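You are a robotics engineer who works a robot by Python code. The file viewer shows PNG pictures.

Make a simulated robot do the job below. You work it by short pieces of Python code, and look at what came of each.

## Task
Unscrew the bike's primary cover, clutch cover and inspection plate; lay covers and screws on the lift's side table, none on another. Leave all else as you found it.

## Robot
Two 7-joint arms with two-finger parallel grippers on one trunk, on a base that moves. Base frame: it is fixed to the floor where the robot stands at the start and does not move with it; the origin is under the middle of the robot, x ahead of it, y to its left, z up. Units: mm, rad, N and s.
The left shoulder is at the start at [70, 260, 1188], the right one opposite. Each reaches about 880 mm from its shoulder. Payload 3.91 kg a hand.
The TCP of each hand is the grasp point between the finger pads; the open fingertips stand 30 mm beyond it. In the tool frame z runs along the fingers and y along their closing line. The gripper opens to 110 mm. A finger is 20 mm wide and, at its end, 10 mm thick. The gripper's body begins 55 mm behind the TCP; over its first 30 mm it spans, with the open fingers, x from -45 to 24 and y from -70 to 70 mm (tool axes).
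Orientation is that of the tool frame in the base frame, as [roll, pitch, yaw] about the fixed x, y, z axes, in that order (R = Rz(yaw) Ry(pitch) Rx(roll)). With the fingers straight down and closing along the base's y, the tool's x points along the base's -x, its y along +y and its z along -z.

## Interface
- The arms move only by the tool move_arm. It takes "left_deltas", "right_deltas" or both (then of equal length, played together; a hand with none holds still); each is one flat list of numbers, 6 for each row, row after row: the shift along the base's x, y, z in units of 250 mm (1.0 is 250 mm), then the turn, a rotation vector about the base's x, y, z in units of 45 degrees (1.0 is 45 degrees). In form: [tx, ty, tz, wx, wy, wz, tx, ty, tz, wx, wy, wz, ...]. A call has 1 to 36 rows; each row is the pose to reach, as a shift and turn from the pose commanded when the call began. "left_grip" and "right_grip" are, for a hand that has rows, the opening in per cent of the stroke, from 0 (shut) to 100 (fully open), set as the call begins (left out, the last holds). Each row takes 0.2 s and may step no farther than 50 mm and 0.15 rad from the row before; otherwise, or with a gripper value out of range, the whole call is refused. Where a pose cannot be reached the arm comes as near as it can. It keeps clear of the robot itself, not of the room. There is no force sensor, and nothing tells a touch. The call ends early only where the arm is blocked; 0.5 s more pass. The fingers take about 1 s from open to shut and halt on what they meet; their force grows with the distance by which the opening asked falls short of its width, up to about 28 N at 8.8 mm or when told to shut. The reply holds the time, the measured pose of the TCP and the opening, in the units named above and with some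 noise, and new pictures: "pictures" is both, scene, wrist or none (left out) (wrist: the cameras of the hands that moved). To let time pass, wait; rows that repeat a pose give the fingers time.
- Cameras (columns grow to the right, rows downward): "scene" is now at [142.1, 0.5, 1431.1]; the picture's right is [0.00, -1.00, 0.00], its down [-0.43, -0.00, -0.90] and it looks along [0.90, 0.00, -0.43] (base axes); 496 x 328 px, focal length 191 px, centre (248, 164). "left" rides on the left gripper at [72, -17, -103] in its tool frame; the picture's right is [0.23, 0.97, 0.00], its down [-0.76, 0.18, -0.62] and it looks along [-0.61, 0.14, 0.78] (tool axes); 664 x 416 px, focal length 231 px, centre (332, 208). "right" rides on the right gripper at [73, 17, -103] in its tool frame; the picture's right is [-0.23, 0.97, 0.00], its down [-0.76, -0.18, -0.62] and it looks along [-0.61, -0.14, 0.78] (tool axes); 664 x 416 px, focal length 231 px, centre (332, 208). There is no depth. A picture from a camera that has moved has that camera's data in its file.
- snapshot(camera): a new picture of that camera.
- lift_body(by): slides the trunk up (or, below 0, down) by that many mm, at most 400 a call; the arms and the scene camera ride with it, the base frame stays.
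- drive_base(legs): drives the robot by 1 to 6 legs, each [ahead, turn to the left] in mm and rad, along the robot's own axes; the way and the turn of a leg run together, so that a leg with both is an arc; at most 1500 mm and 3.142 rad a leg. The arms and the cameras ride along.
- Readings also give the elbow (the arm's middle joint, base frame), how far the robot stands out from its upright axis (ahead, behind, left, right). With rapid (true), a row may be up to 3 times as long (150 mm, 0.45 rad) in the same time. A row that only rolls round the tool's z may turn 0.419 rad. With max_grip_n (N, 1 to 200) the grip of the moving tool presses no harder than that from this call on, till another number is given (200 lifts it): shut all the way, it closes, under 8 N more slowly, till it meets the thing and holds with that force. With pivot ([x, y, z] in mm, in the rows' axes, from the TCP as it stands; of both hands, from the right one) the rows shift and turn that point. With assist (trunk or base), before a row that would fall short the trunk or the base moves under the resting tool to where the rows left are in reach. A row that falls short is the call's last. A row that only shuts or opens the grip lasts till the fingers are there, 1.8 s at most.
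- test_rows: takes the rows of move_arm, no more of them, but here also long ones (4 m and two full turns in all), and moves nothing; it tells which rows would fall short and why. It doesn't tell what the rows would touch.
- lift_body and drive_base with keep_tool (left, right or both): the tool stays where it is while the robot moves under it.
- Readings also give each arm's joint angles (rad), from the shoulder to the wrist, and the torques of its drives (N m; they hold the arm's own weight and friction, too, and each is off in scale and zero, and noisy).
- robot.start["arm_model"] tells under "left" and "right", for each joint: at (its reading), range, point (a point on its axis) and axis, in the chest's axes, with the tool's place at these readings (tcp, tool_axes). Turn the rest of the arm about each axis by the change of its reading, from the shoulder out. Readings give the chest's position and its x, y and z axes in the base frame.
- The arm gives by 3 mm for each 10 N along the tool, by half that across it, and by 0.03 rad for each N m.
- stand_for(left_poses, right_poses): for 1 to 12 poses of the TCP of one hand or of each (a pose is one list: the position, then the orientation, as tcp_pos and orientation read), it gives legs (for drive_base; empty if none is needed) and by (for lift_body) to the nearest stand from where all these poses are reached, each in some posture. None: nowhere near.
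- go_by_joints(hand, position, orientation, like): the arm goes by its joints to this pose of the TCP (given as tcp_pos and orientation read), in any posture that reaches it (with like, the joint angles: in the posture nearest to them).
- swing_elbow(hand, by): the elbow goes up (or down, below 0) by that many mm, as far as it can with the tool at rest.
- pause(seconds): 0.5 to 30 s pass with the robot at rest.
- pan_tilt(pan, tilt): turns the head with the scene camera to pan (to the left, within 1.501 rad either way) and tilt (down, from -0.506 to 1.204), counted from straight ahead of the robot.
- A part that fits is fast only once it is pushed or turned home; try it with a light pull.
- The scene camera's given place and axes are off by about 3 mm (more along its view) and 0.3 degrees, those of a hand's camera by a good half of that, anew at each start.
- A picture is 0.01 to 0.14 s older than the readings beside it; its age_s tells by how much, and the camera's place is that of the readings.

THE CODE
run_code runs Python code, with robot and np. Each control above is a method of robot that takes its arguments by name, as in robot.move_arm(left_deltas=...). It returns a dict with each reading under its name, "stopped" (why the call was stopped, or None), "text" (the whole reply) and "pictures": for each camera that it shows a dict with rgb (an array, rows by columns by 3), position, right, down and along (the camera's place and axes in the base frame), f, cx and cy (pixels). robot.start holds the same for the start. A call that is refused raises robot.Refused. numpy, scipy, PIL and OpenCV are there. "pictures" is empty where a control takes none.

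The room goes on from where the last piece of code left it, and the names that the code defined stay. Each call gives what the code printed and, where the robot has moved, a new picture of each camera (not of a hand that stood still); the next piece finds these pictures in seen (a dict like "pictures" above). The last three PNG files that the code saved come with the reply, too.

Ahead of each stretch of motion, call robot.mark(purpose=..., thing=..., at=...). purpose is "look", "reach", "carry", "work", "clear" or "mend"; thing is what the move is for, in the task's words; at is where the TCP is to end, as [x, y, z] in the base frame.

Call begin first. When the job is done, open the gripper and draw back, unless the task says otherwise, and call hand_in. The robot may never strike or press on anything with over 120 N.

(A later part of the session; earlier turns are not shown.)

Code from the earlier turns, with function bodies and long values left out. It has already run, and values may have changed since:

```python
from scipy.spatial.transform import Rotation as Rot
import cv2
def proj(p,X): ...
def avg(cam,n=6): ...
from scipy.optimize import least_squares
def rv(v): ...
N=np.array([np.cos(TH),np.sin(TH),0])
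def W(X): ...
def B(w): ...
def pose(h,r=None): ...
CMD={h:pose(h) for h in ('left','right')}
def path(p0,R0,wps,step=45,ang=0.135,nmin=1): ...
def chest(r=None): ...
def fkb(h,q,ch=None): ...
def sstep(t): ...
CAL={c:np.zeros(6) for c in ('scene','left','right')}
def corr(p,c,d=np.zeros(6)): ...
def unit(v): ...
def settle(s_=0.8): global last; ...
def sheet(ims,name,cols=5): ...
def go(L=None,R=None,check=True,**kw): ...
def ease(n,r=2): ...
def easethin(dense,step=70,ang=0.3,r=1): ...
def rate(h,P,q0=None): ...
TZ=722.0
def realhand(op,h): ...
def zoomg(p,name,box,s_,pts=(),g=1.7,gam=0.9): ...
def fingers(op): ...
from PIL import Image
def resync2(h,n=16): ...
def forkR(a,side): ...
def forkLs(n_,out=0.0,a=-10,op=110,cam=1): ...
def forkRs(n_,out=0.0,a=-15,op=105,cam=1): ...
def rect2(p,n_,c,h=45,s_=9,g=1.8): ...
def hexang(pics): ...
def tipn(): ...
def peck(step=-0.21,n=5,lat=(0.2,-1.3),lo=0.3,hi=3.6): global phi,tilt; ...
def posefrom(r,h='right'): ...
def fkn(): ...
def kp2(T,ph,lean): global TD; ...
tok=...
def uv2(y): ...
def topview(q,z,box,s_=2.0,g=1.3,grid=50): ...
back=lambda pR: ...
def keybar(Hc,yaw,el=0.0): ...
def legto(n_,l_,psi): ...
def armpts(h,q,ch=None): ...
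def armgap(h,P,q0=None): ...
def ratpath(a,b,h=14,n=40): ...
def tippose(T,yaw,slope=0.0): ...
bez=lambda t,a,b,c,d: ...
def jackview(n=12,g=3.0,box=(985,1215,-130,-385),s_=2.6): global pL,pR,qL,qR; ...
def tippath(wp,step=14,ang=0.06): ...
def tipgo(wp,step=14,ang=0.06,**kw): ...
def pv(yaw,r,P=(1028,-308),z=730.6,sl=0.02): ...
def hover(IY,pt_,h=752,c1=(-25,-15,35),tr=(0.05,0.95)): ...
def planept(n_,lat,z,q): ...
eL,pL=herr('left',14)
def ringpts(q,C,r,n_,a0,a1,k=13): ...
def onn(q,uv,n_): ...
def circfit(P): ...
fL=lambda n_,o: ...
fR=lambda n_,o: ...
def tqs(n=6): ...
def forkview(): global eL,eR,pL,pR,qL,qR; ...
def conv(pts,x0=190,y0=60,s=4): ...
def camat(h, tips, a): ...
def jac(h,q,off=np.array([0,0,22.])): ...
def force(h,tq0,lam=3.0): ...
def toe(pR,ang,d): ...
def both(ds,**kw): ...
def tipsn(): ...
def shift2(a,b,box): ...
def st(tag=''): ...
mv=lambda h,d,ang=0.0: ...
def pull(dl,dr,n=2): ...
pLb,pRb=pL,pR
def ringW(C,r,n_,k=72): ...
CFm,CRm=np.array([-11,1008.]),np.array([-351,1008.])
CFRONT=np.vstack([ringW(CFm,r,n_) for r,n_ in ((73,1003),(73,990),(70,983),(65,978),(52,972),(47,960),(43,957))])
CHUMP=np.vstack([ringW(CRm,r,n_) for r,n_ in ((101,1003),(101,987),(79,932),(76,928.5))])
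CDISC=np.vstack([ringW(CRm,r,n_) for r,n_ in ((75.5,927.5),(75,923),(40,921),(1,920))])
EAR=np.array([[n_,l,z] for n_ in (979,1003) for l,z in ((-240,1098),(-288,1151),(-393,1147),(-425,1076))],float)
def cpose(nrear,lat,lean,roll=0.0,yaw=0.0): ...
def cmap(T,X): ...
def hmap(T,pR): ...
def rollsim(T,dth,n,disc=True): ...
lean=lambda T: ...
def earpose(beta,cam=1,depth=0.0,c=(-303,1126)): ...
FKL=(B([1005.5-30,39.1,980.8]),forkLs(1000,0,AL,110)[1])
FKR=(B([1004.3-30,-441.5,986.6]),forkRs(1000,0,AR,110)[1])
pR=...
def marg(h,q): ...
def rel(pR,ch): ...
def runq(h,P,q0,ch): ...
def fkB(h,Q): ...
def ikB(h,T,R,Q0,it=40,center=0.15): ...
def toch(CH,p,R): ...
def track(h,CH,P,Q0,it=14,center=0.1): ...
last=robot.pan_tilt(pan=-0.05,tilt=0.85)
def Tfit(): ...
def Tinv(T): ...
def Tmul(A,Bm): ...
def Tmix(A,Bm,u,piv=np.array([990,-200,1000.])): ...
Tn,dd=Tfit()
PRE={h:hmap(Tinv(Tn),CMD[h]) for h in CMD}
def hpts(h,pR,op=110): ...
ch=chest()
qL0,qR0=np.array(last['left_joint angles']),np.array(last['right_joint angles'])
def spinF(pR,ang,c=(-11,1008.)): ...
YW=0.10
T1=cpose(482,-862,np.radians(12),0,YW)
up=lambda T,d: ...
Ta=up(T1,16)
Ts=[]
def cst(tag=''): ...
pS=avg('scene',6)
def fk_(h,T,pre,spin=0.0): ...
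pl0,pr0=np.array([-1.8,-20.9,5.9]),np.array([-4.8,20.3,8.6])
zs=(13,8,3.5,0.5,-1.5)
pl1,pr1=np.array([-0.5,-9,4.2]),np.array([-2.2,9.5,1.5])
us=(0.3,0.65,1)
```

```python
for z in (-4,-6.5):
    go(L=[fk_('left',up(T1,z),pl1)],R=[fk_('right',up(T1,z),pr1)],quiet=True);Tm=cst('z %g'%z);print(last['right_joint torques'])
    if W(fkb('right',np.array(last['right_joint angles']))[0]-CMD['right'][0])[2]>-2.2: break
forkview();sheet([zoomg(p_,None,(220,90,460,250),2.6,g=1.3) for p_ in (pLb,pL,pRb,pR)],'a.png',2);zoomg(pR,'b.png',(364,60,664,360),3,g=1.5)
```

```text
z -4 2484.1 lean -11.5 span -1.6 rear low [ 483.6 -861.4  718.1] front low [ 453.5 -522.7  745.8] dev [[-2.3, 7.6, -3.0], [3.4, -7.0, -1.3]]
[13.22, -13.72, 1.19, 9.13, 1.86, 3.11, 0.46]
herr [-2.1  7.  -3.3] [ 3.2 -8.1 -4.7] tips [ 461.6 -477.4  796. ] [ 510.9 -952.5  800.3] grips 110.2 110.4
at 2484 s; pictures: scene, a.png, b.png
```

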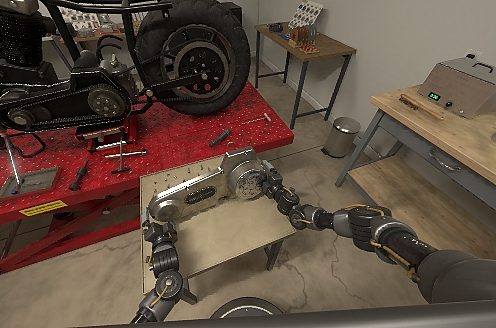

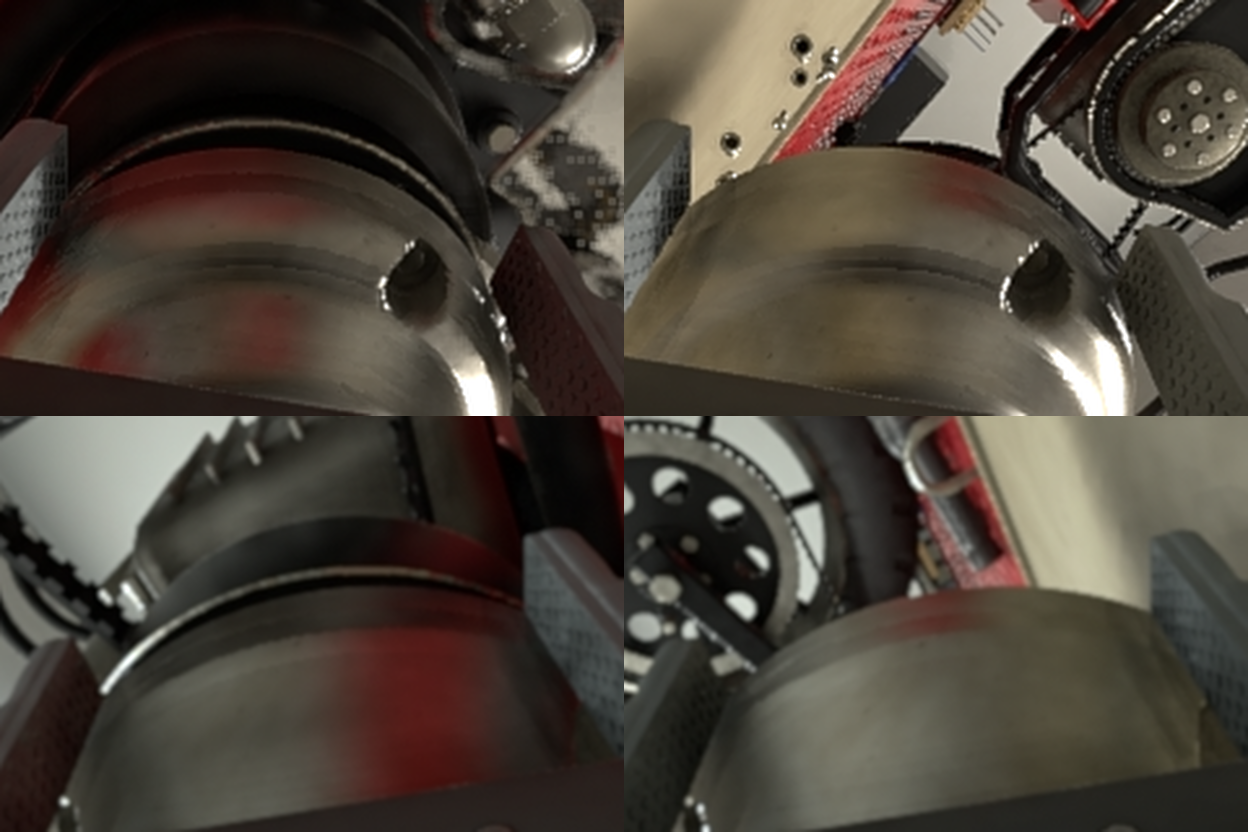

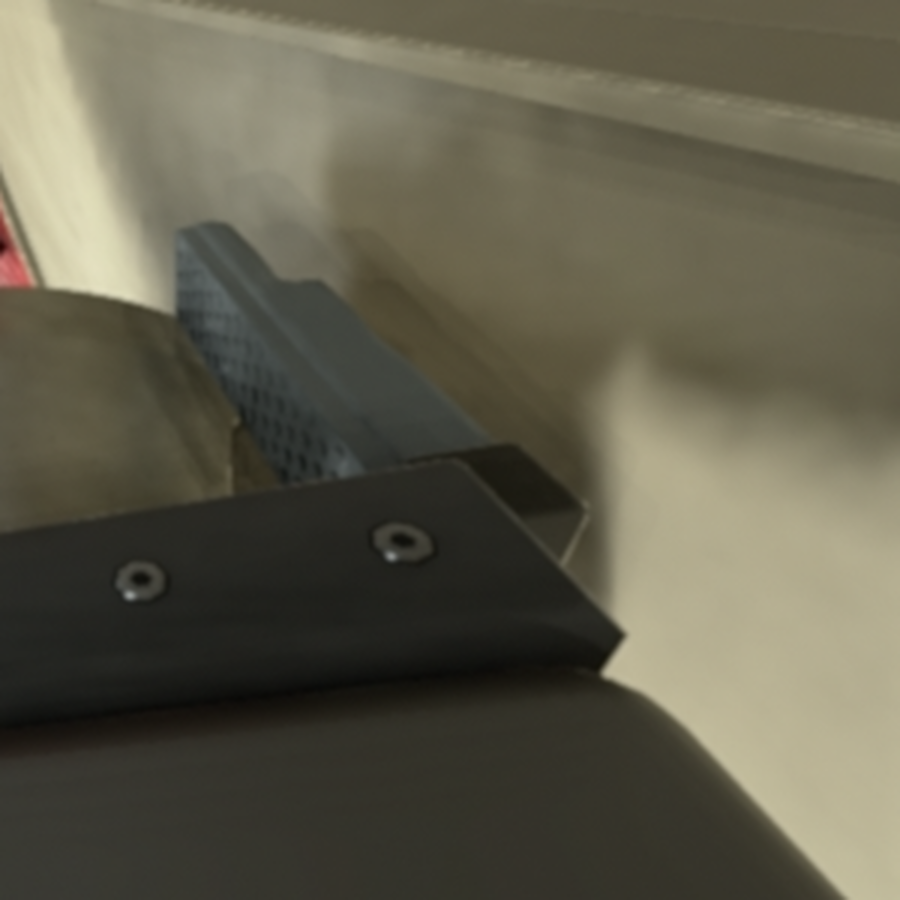

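```python
def Troll(T,a):
    P=cmap(T,CHUMP);o=P[P[:,2].argmin()];D=rv(T[1][:,0]*a);T2=(D@(T[0]-o)+o,D@T[1]);return up(T2,o[2]-cmap(T2,CHUMP)[:,2].min())
T1b=up(T1,-4)
aa=np.linspace(0,-0.1,101);aF=aa[np.argmin([abs(cmap(Troll(T1b,a),CFRONT)[:,2].min()-718) for a in aa])];print(aF)
SP=0.64;L_=[];R_=[];low=[]
for u in np.linspace(0,1,11)[1:]:
    s_=sstep(min(1,u/0.85))*SP;v=sstep(np.clip((u-0.2)/0.8,0,1));T=Troll(T1b,aF*v*0.93);w=min(1,u*3)
    pl=pl1+(np.array([0,-7,3.5])-pl1)*w;pr=pr1+(np.array([-1.5,7,1.0])-pr1)*w
    L_.append(fk_('left',T,pl,s_));R_.append(fk_('right',T,pr));low.append(hpts('left',fk_('left',T,[0,0,0],s_))[:,2].min()-722)
print(np.round(low,1))
robot.mark(purpose='carry',thing='primary cover: stand it on the table',at=[float(x) for x in L_[-1][0]])
go(L=L_,R=R_);settle(0.5)
FKL0=FKL;FKL=spinF(FKL0,SP);Tm=cst('front down');print(last['left_joint torques'],last['right_joint torques'])
forkview();sheet([zoomg(p_,None,(220,90,460,250),2.6,g=1.3) for p_ in (pLb,pL,pRb,pR)],'a.png',2);zoomg(pL,'b.png',(0,60,300,360),3,g=1.5)
pS=avg('scene',6);qS=corr(pS,CAL['scene']);zoomg(pS,'c.png',(110,110,310,260),6,g=1.1)
```

```text
-0.082
[ 7.5  9.7 12.2 14.1 15.6 16.4 15.  12.8  9.8  8.6]
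t=2486.5 stopped=None
 left W=[ 431.5 -463.1  803.1] err=[-1.2  5.  -1.7] rot=[ 0.009 -0.001  0.012] grip=110.1 q=[-0.12  0.31 -0.62  1.61  1.   -0.23 -1.36]
 right W=[ 481.3 -945.3  805.9] err=[ 3.  -5.5 -3.5] rot=[ 0.003 -0.004 -0.013] grip=110.3 q=[ 0.76  0.29 -1.74  0.97  0.68 -0.24 -0.19]
front down 2487.0 lean -11.4 span -2.5 rear low [ 483.1 -852.3  716.9] front low [ 448.9 -515.3  722.6] dev [[-0.9, 5.2, 0.0], [3.4, -5.0, -2.5]]
[7.4, -0.95, -2.23, 7.94, -2.95, 1.59, -0.13] [16.06, -10.38, 2.53, 7.72, 3.27, 2.44, 0.25]
herr [-1.8  4.2  1.6] [ 2.9 -5.4 -3.9] tips [ 461.7 -463.9  805.4] [ 512.  -945.6  806.7] grips 110.1 110.3
at 2487 s; pictures: scene, right, left, a.png, b.png, c.png
```

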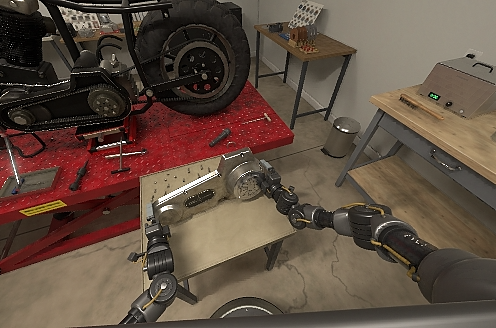

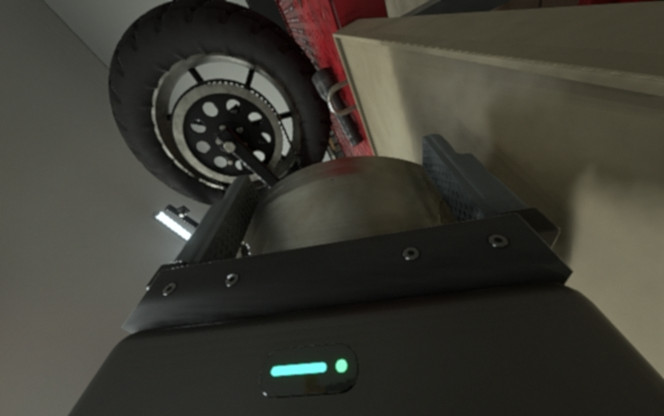

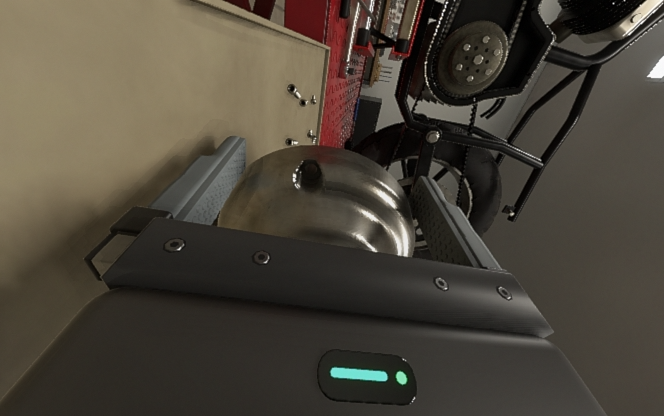

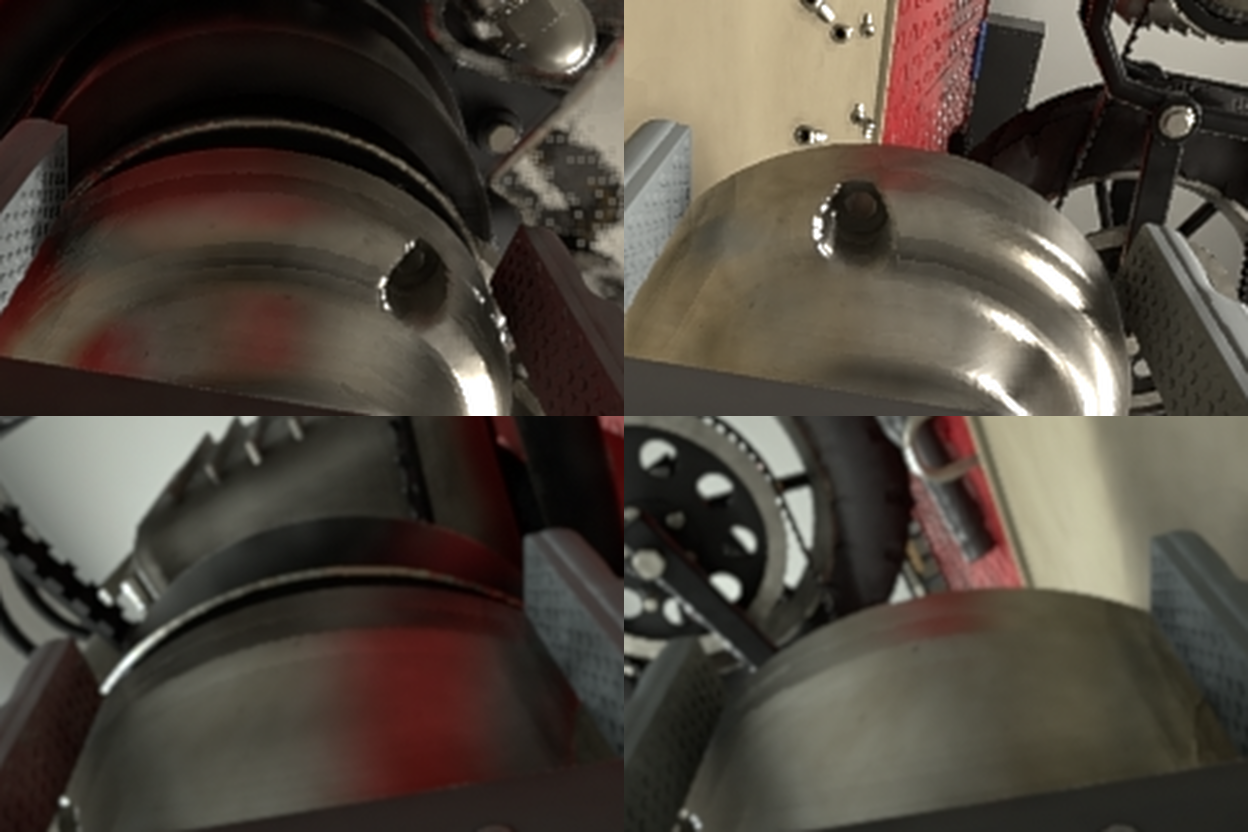

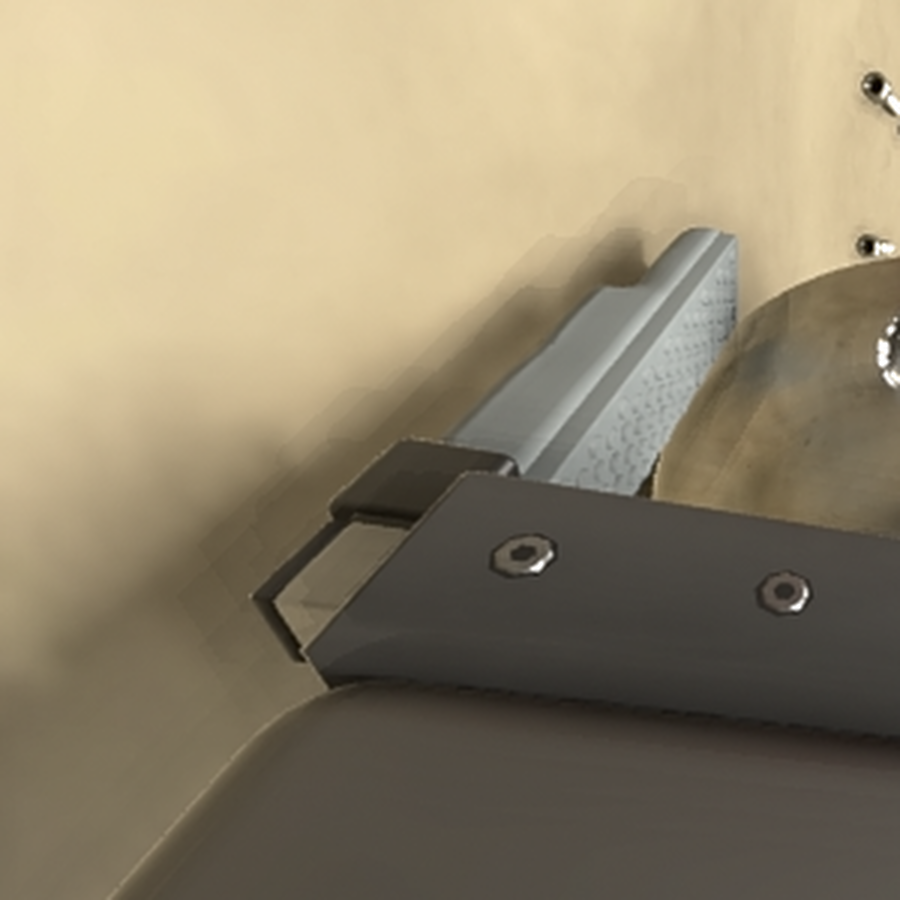

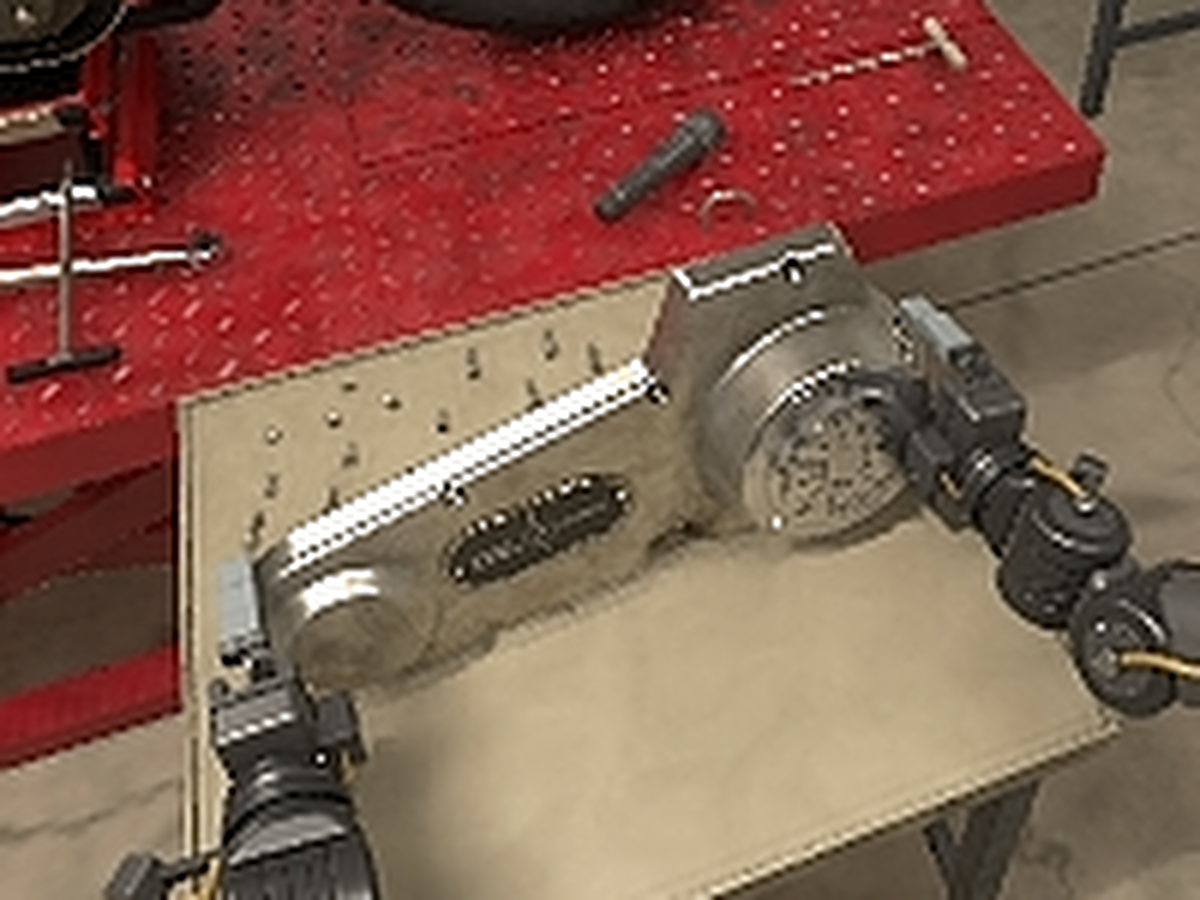

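```python
Tc=Troll(T1b,aF*0.93);pR0=pR;pS0=pS
robot.mark(purpose='clear',thing='primary cover',at=[float(x) for x in fk_('left',Tc,[0,14,2])[0]])
L_=[fk_('left',Tc,p) for p in ([0,-4,2.5],[0,-1,1.5],[0,1.5,1],[0,5,1],[0,9,1.5],[0,14,2])]
R_=[fk_('right',Tc,p) for p in ([-1,4.5,0.5],[-0.5,2.5,0],[0,1.5,0],[0.5,1.5,0],[0.5,1.5,0],[0.5,1.5,0])]
go(L=L_,R=R_);settle(0.8);print(last['left_joint torques'],last['right_joint torques'])
forkview();sheet([zoomg(p_,None,(150,90,460,280),2,g=1.3) for p_ in (pR0,pR)],'a.png',2);zoomg(pL,'b.png',(100,20,560,330),2.5,g=1.3)
pS=avg('scene',6);qS=corr(pS,CAL['scene']);sheet([zoomg(p_,None,(130,130,290,240),4,g=1.1) for p_ in (pS0,pS)],'c.png',2)
```

```text
t=2488.7 stopped=None
 left W=[ 427.1 -446.8  800.7] err=[-2.9  0.6 -1.1] rot=[ 0.012  0.001 -0.005] grip=110.1 q=[-0.15  0.36 -0.61  1.63  0.98 -0.23 -1.33]
 right W=[ 483.3 -944.8  803.9] err=[ 2.7  0.4 -4.5] rot=[-0.005 -0.006  0.006] grip=109.9 q=[ 0.76  0.28 -1.74  0.95  0.68 -0.21 -0.18]
[5.77, 3.04, 2.25, 6.52, 0.05, 1.32, 0.16] [17.58, -4.23, 4.41, 3.73, 4.97, 0.89, 0.43]
herr [-2.4  1.   0.9] [ 2.5  0.5 -5. ] tips [ 458.3 -446.4  801.6] [ 514.1 -945.1  804.7] grips 110.1 109.9
at 2490 s; pictures: scene, left, a.png, b.png, c.png
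```

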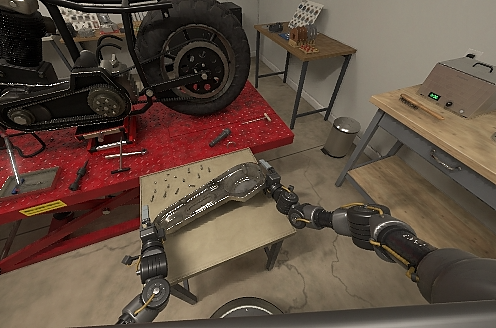

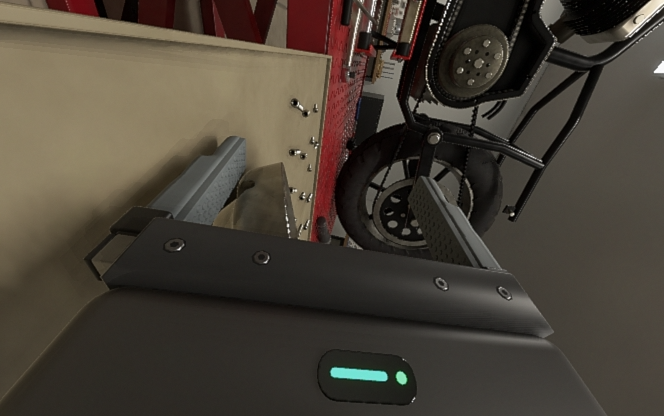

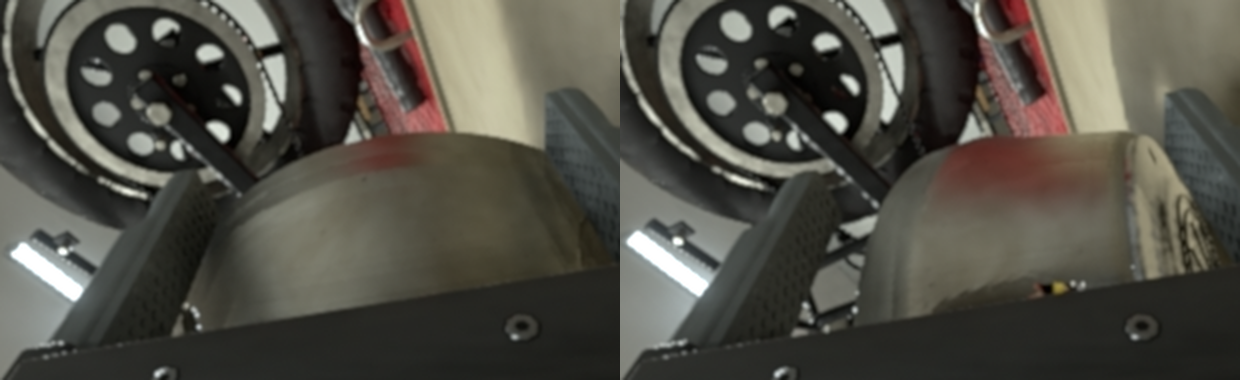

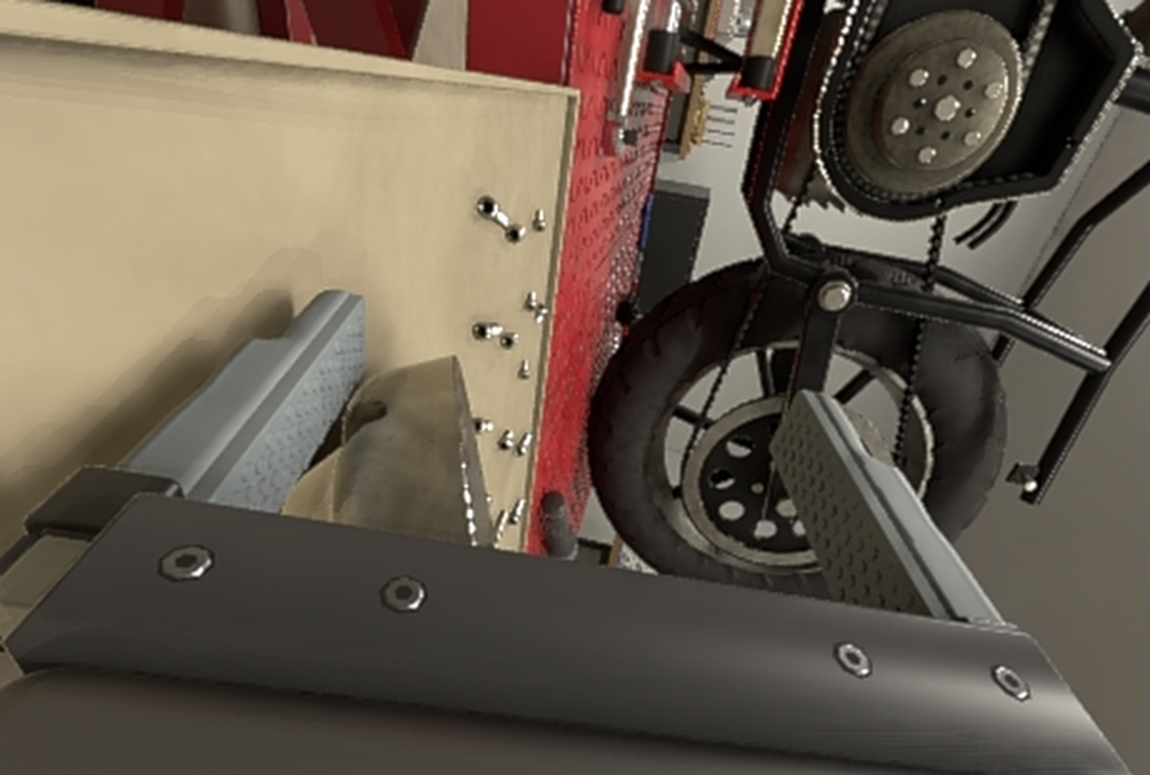

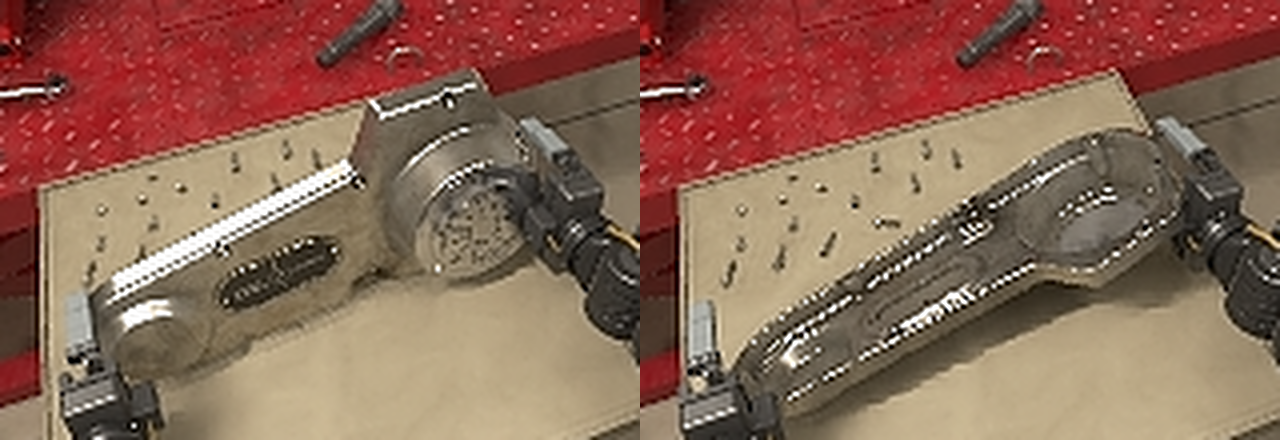

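```python
pS=avg('scene',24);qS=corr(pS,CAL['scene']);pL=avg('left',8);qL=corr(pL,CAL['left']);pR=avg('right',8);qR=corr(pR,CAL['right'])
zoomg(pS,'a.png',(135,145,295,245),8,g=1.25);zoomg(pR,'b.png',(180,90,520,290),4,g=1.7);zoomg(pL,'c.png',(160,110,360,260),6,g=1.5)
```

```text
at 2490 s; pictures: a.png, b.png, c.png
```

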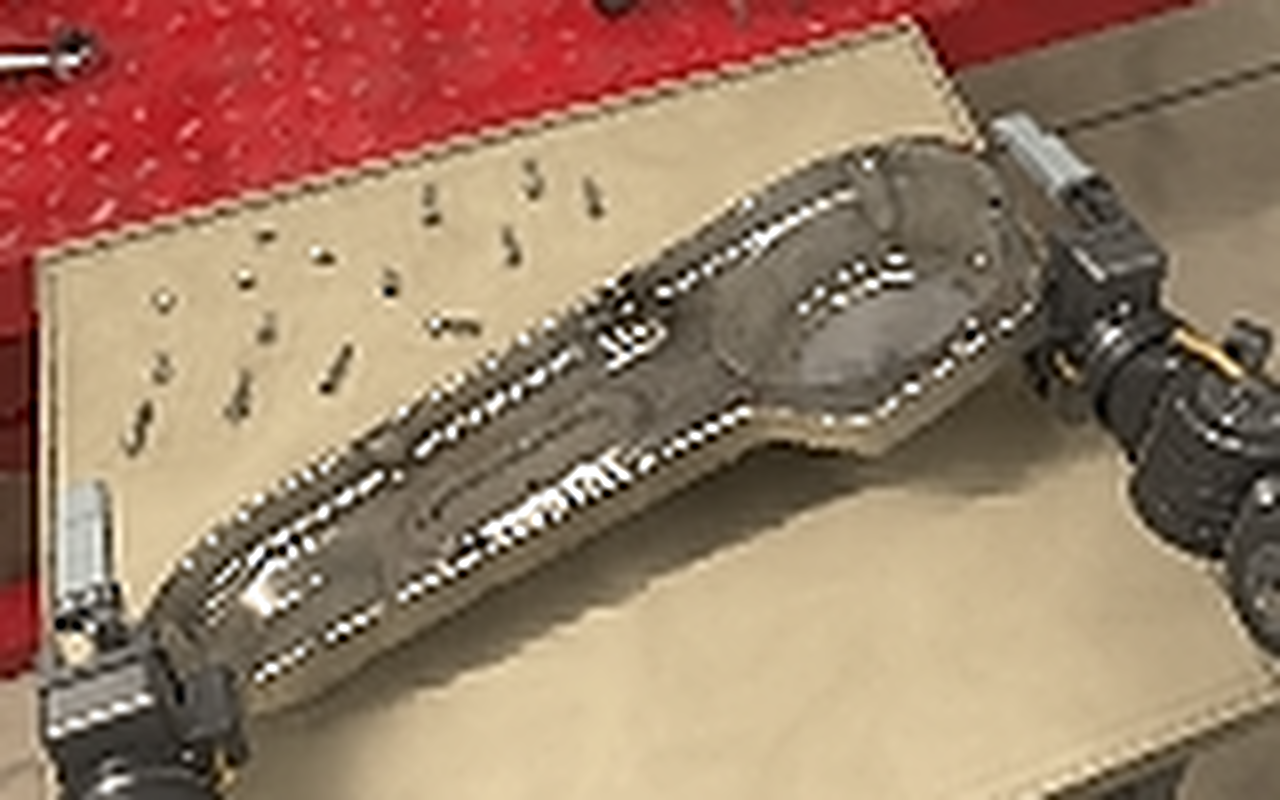

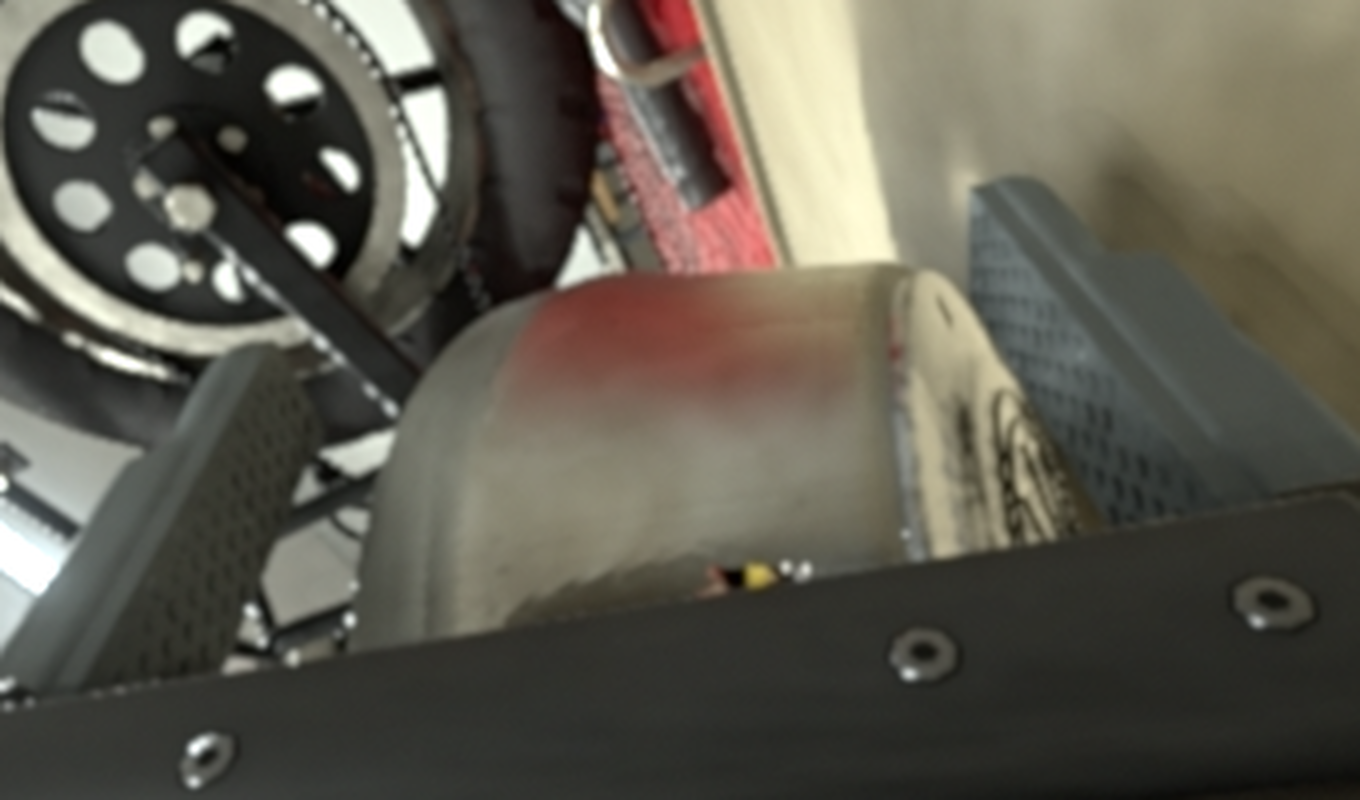

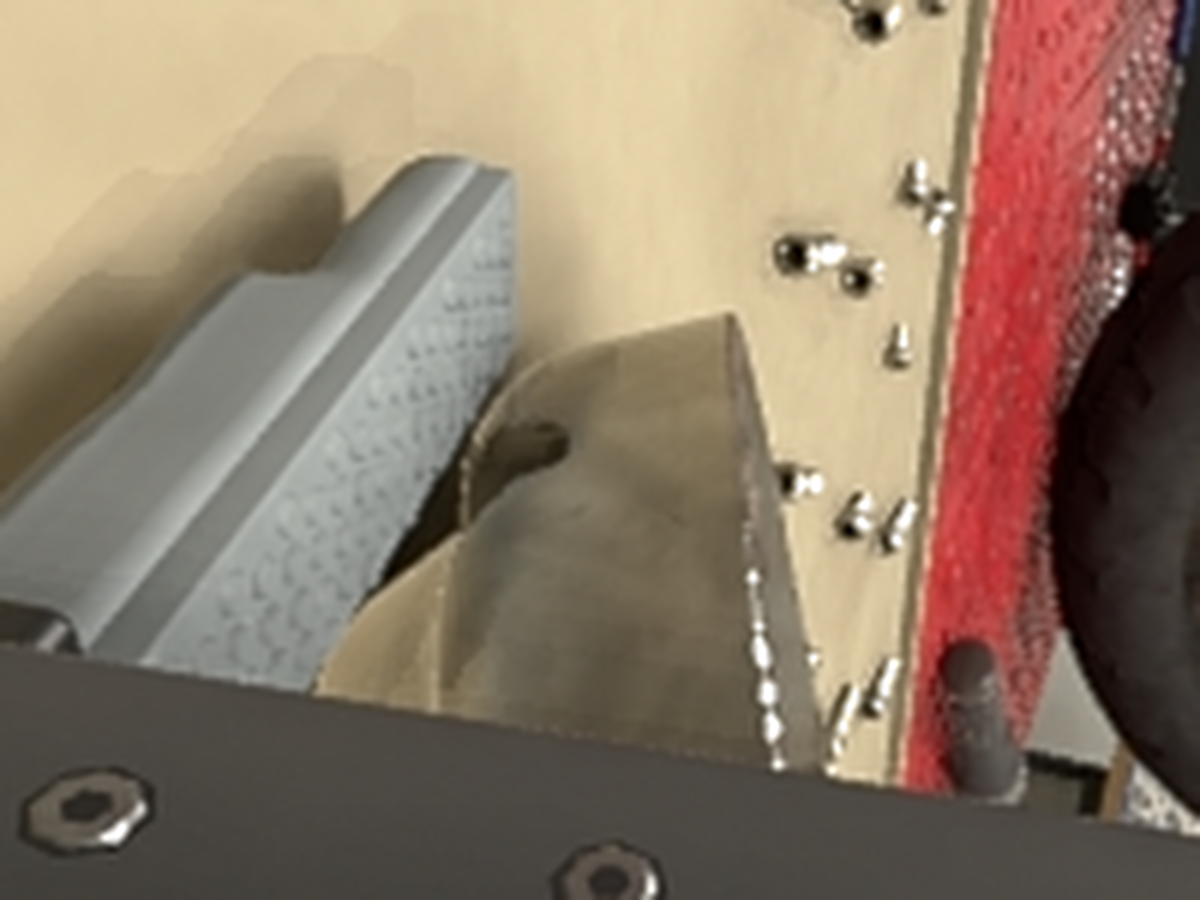

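```python
from scipy.spatial import cKDTree
def outline(n_,rf=73,rr=101,ear=True):
    s_=np.arcsin((rr-rf)/340);a=np.linspace(-np.pi/2+s_,np.pi/2-s_,60);F=np.c_[-11+rf*np.cos(a),1008+rf*np.sin(a)]
    a=np.linspace(np.radians(138) if ear else np.pi/2-s_,1.5*np.pi+s_,70);Rr=np.c_[-351+rr*np.cos(a),1008+rr*np.sin(a)]
    P=np.vstack([F]+([EAR[4:,1:]] if ear else [])+[Rr,F[:1]]);d=np.r_[0,np.cumsum(np.linalg.norm(np.diff(P,axis=0),axis=1))];t=np.arange(0,d[-1],1.5)
    return np.c_[np.full(len(t),n_),np.interp(t,d,P[:,0]),np.interp(t,d,P[:,1])]
RIM=outline(1003);DISCE=ringW(CRm,75.5,926,300);PLATE=np.array([[976,-141+38*np.sign(np.cos(a))+27*np.cos(a),1012+27*np.sin(a)] for a in np.linspace(0,2*np.pi,80)])
def Tpar(x):
    Q=rv(np.array([0,0,x[3]]))@rv(np.array([x[5],0,0]))@rv(np.array([0,-x[4],0]));return np.array(x[:3])-Q@np.array([1003,-351,1008.]),Q
def dout(q,T,X,uv):
    U=proj(q,B(cmap(T,X)));return cKDTree(U).query(uv)[0]
uvS=np.array([(150,610),(190,560),(260,515),(375,437),(500,355),(750,200),(850,148),(920,137),(985,165),(1030,225),(1042,290),(960,365),(800,415),(640,460),(500,535),(380,605),(255,682)])/8+[135,145]
uvL=np.array([(728,315),(728,400),(742,520),(758,650),(778,765)])/6+[160,110]
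uvR=np.array([(912,275),(897,330),(897,400),(903,480),(912,555)])/4+[180,90];uvR2=np.array([(357,630),(365,530),(395,425),(440,350),(490,308)])/4+[180,90]
def res(x):
    T=Tpar(x);r=[dout(qS,T,RIM,uvS),dout(qL,T,RIM,uvL)*0.3,dout(qR,T,DISCE,uvR)*0.3,dout(qR,T,RIM,uvR2)*0.2]
    r.append((proj(qS,B(cmap(T,np.array([[1003,-288,1151.],[1003,-240,1098],[979,-288,1151]]))))-(np.array([(860,422),(750,407),(878,452)])/8+[135,145])).ravel())
    r.append([(cmap(T,CDISC)[:,2].min()-720)*0.2,(cmap(T,CFRONT)[:,2].min()-721)*0.2]);return np.concatenate(r)
best=min((least_squares(res,[500,-860,815,0.2,l_,-0.06],x_scale=[1,1,1,.003,.005,.003],loss='soft_l1',diff_step=None) for l_ in (0.8,1.0,1.2)),key=lambda s_:s_.cost)
print(best.x.round(3),best.cost,best.fun.round(1));Tc=Tpar(best.x);print('lean',lean(Tc))
def rep(T): print('lean %.1f'%lean(T),{k:cmap(T,np.array(v,float)).round().tolist() for k,v in dict(ear=[990,-303,1126],disc=[923,-351,1008],plate=[976,-141,1012],dome=[957,-11,1008]).items()},'lows',(lambda P:P[P[:,2].argmin()].round(1))(cmap(T,CDISC)),(lambda P:P[P[:,2].argmin()].round(1))(cmap(T,CFRONT)))
rep(Tc)
def over(q,T,box,s_,name=None,g=1.3,sets=None):
    im=zoomg(q,None,box,s_,g=g)
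    for X,c in sets or ((RIM,(0,255,0)),(DISCE,(255,0,255)),(PLATE,(0,200,255))):
        Xw=B(cmap(T,X[::3]));ok=(Xw-q['position'])@q['along']>15
        for u,v in proj(q,Xw[ok]):
            if abs(u)<3000 and abs(v)<3000: cv2.circle(im,(int((u-box[0])*s_),int((v-box[1])*s_)),1,c,-1)
    if name: Image.fromarray(im).save(name)
    return im
over(qS,Tc,(135,145,295,245),8,'a.png');over(qR,Tc,(180,90,520,290),4,'b.png',1.7);over(qL,Tc,(160,110,360,260),6,'c.png')
for h in CMD:
    X=cmap(Tinv(Tc),hpts(h,pose(h)));S=np.vstack([RIM,outline(985),outline(979,66,95),CHUMP,CDISC,CFRONT]+[ringW(CRm,101-(987-n_)*0.4,n_,120) for n_ in range(935,987,4)]);d,i=cKDTree(S).query(X);k=d.argsort()[:4];print(h,d[k].round(1),np.vstack([realhand(110,h),fingers(110)])[k].round().tolist(),S[i[k]].round().tolist())
```

```text
[ 505.451 -844.621  824.211    0.205    1.128   -0.119] 10.011408059376215 [ 0.1  0.1  1.   0.4  0.1  0.1  0.4  0.2  1.7  1.7  1.2  1.9  0.1  0.9  1.2  0.9  0.1  0.7  0.1  0.   0.2  0.2  0.1  0.1  0.2  0.4  0.5  1.2  0.8  0.5  0.4  0.3 -0.2
 -1.  -2.4  1.3 -0.4 -0.1 -0.1  0.5]
lean 63.80164733013361
lean 63.8 {'ear': [385.0, -816.0, 857.0], 'disc': [474.0, -860.0, 752.0], 'plate': [449.0, -646.0, 777.0], 'dome': [419.0, -523.0, 743.0]} lows [ 534.6 -831.4  719.3] [ 453.5 -506.5  723.6]
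left [3.7 4.7 5.1 5.3] [[-45.0, -22.0, -57.0], [-45.0, 0.0, -57.0], [-24.0, -30.0, -55.0], [-10.0, -55.0, 14.0]] [[979.0, 21.0, 1066.0], [1003.0, 18.0, 1075.0], [985.0, 41.0, 1059.0], [979.0, 52.0, 990.0]]
right [1.6 2.2 2.3 6.1] [[-45.0, 22.0, -57.0], [-45.0, 0.0, -57.0], [-45.0, -22.0, -57.0], [-8.0, 55.0, 30.0]] [[939.0, -388.0, 1081.0], [959.0, -396.0, 1086.0], [979.0, -400.0, 1093.0], [923.0, -423.0, 989.0]]
at 2490 s; pictures: a.png, b.png, c.png
```

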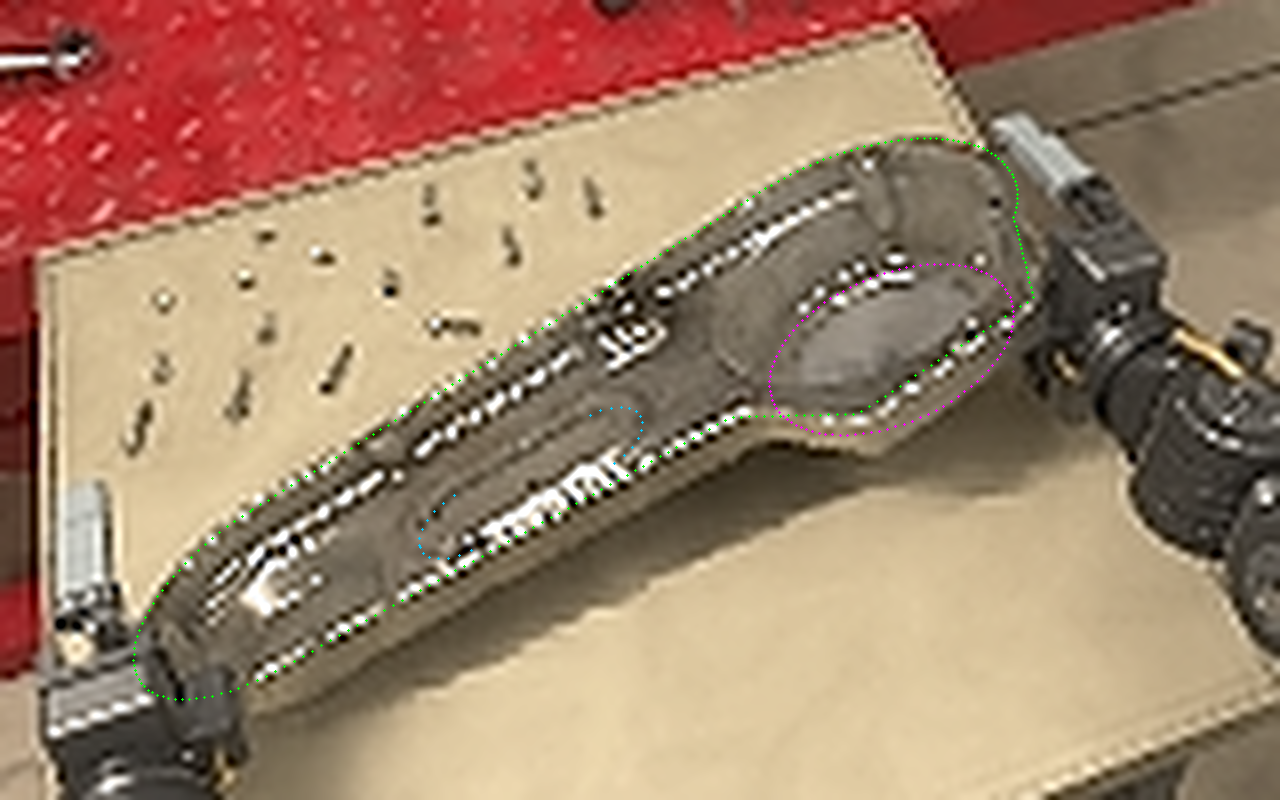

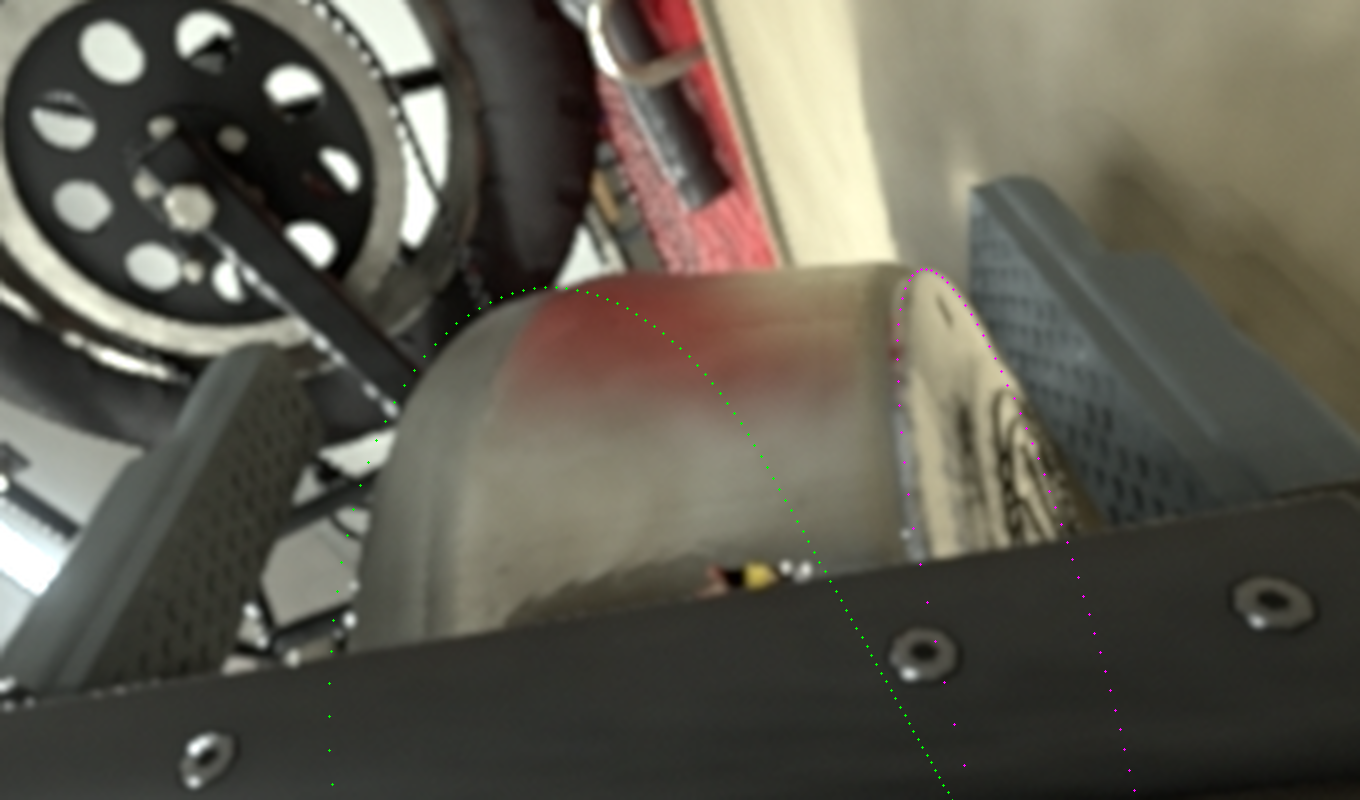

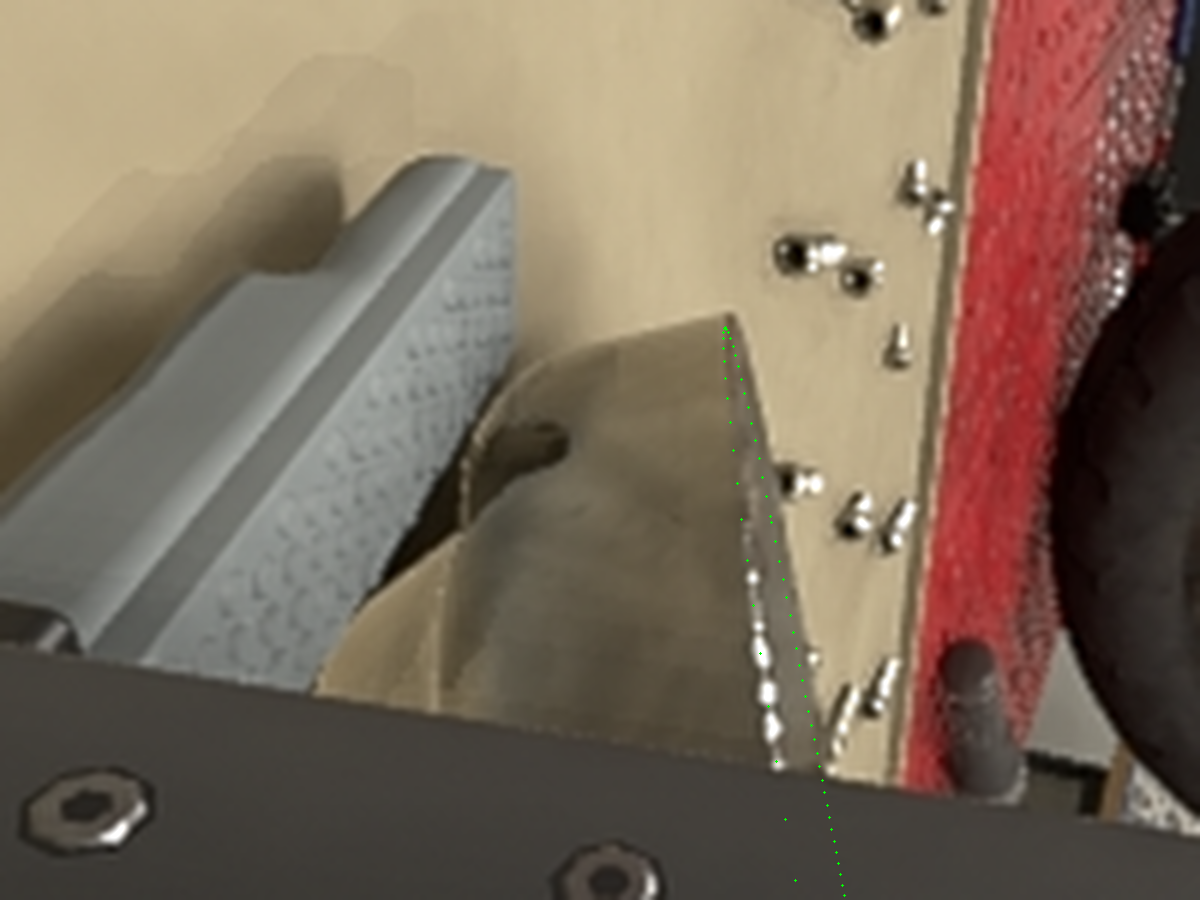

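```python
def fill(P,n_,step=5):
    from matplotlib.path import Path as MP
    return None
def inpoly(P,pts):
    c=(P*10).astype(np.float32).reshape(-1,1,2);return np.array([cv2.pointPolygonTest(c,(float(a*10),float(b*10)),False)>0 for a,b in pts])
gg=np.array([(a,b) for a in np.arange(-455,65,5.) for b in np.arange(905,1155,5.)]);fo=outline(978,67,96);gi=gg[inpoly(fo[:,1:],gg)&(np.linalg.norm(gg-CRm,axis=1)>95)]
COV=np.vstack([outline(n_)[::2] for n_ in (1003,998,993,988)]+[outline(983,70,99)[::2],np.c_[np.full(len(gi),978.),gi]]+[ringW(CRm,101-(987-n_)*0.4,n_,130) for n_ in range(929,987,4)]+[ringW(CFm,r,n_,60) for r,n_ in ((52,972),(49,966),(47,960),(43,957),(30,957))])
COVD=np.vstack([COV]+[ringW(CRm,r,n_,100) for r,n_ in ((75.5,926),(75,923),(65,922),(50,921))]);KD=cKDTree(COVD)
def gapc(h,pR,T,op,kd=None):
    P=np.vstack([realhand(op,h),fingers(op)]);X=W(pR[0]+P@pR[1].T);d=(kd or KD).query(cmap(Tinv(T),X))[0];return round(d.min(),1),P[d.argmin()].round().tolist(),round(X[:,2].min()-TZ)
resync2('left');BE=50;EP=earpose(BE,1,depth=9);pe,Re=hmap(Tc,EP);print('pinch',W(pe).round(),W(Re.T).round(2),gapc('left',(pe,Re),Tc,66))
p0,R0=CMD['left'];pa=pe-62*Re[:,2];wv=Rot.from_matrix(Re@R0.T).as_rotvec();print(W(wv).round(2))
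D=[]
cp=[p0,p0+B([0,75,0]),p0+B([-90,70,75]),pa-95*Re[:,2]+B([-25,30,25]),pa]
from math import comb
bez=lambda cp,t:sum(comb(len(cp)-1,i)*t**i*(1-t)**(len(cp)-1-i)*c for i,c in enumerate(cp))
for t in np.linspace(0,1,80): D.append((bez(cp,t),rv(wv*sstep(np.clip((t-0.25)/0.7,0,1)))@R0))
PL=easethin(D,36,0.12,2)
for pR_ in PL: print(W(pR_[0]).round(),gapc('left',pR_,Tc,110),gapc('left',pR_,Tc,70)[0])
print(rate('left',PL+[(pe,Re)]),tok('left',PL+path(pa,Re,[(pe,Re)])))
```

```text
pinch [ 370. -802.  861.] [[ 0.56  0.73 -0.4 ]
 [ 0.4   0.19  0.9 ]
 [ 0.73 -0.66 -0.18]] (np.float64(20.4), [-10.0, 33.0, 0.0], 85)
[-0.5   0.15 -0.71]
[ 427. -435.  803.] (np.float64(1.1), [-45.0, -22.0, -57.0], 11) 1.1
[ 417. -415.  811.] (np.float64(19.8), [-45.0, -22.0, -57.0], 19) 19.8
[ 389. -416.  831.] (np.float64(27.3), [-10.0, -55.0, 30.0], 38) 25.4
[ 365. -437.  846.] (np.float64(15.7), [-10.0, -55.0, 30.0], 54) 15.2
[ 346. -464.  859.] (np.float64(12.3), [-10.0, -60.0, 30.0], 66) 13.3
[ 329. -494.  868.] (np.float64(22.4), [8.0, -60.0, 30.0], 75) 24.2
[ 316. -526.  876.] (np.float64(36.8), [10.0, -58.0, 30.0], 83) 38.2
[ 305. -559.  882.] (np.float64(53.8), [10.0, -55.0, 30.0], 89) 54.0
[ 297. -594.  886.] (np.float64(68.4), [10.0, -55.0, 30.0], 93) 67.4
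[ 292. -629.  888.] (np.float64(80.0), [10.0, -55.0, 30.0], 96) 77.3
[ 291. -665.  888.] (np.float64(86.8), [10.0, -55.0, 30.0], 97) 83.2
[ 294. -700.  886.] (np.float64(88.6), [10.0, -55.0, 30.0], 96) 83.5
[ 305. -733.  881.] (np.float64(70.3), [10.0, -55.0, 30.0], 91) 62.1
[ 317. -753.  876.] (np.float64(55.8), [10.0, -55.0, 30.0], 86) 43.1
[ 324. -762.  872.] (np.float64(48.7), [10.0, 55.0, 30.0], 82) 33.1
{'n': 16, 'err': np.float64(0.0), 'marg': np.float64(0.37), 'travel': np.float64(1.8), 'maxstep': np.float64(0.19), 'q': array([ 0.11,  0.14, -0.91,  1.63,  0.45, -0.27, -0.99])} True
at 2490 s; pictures: scene
```

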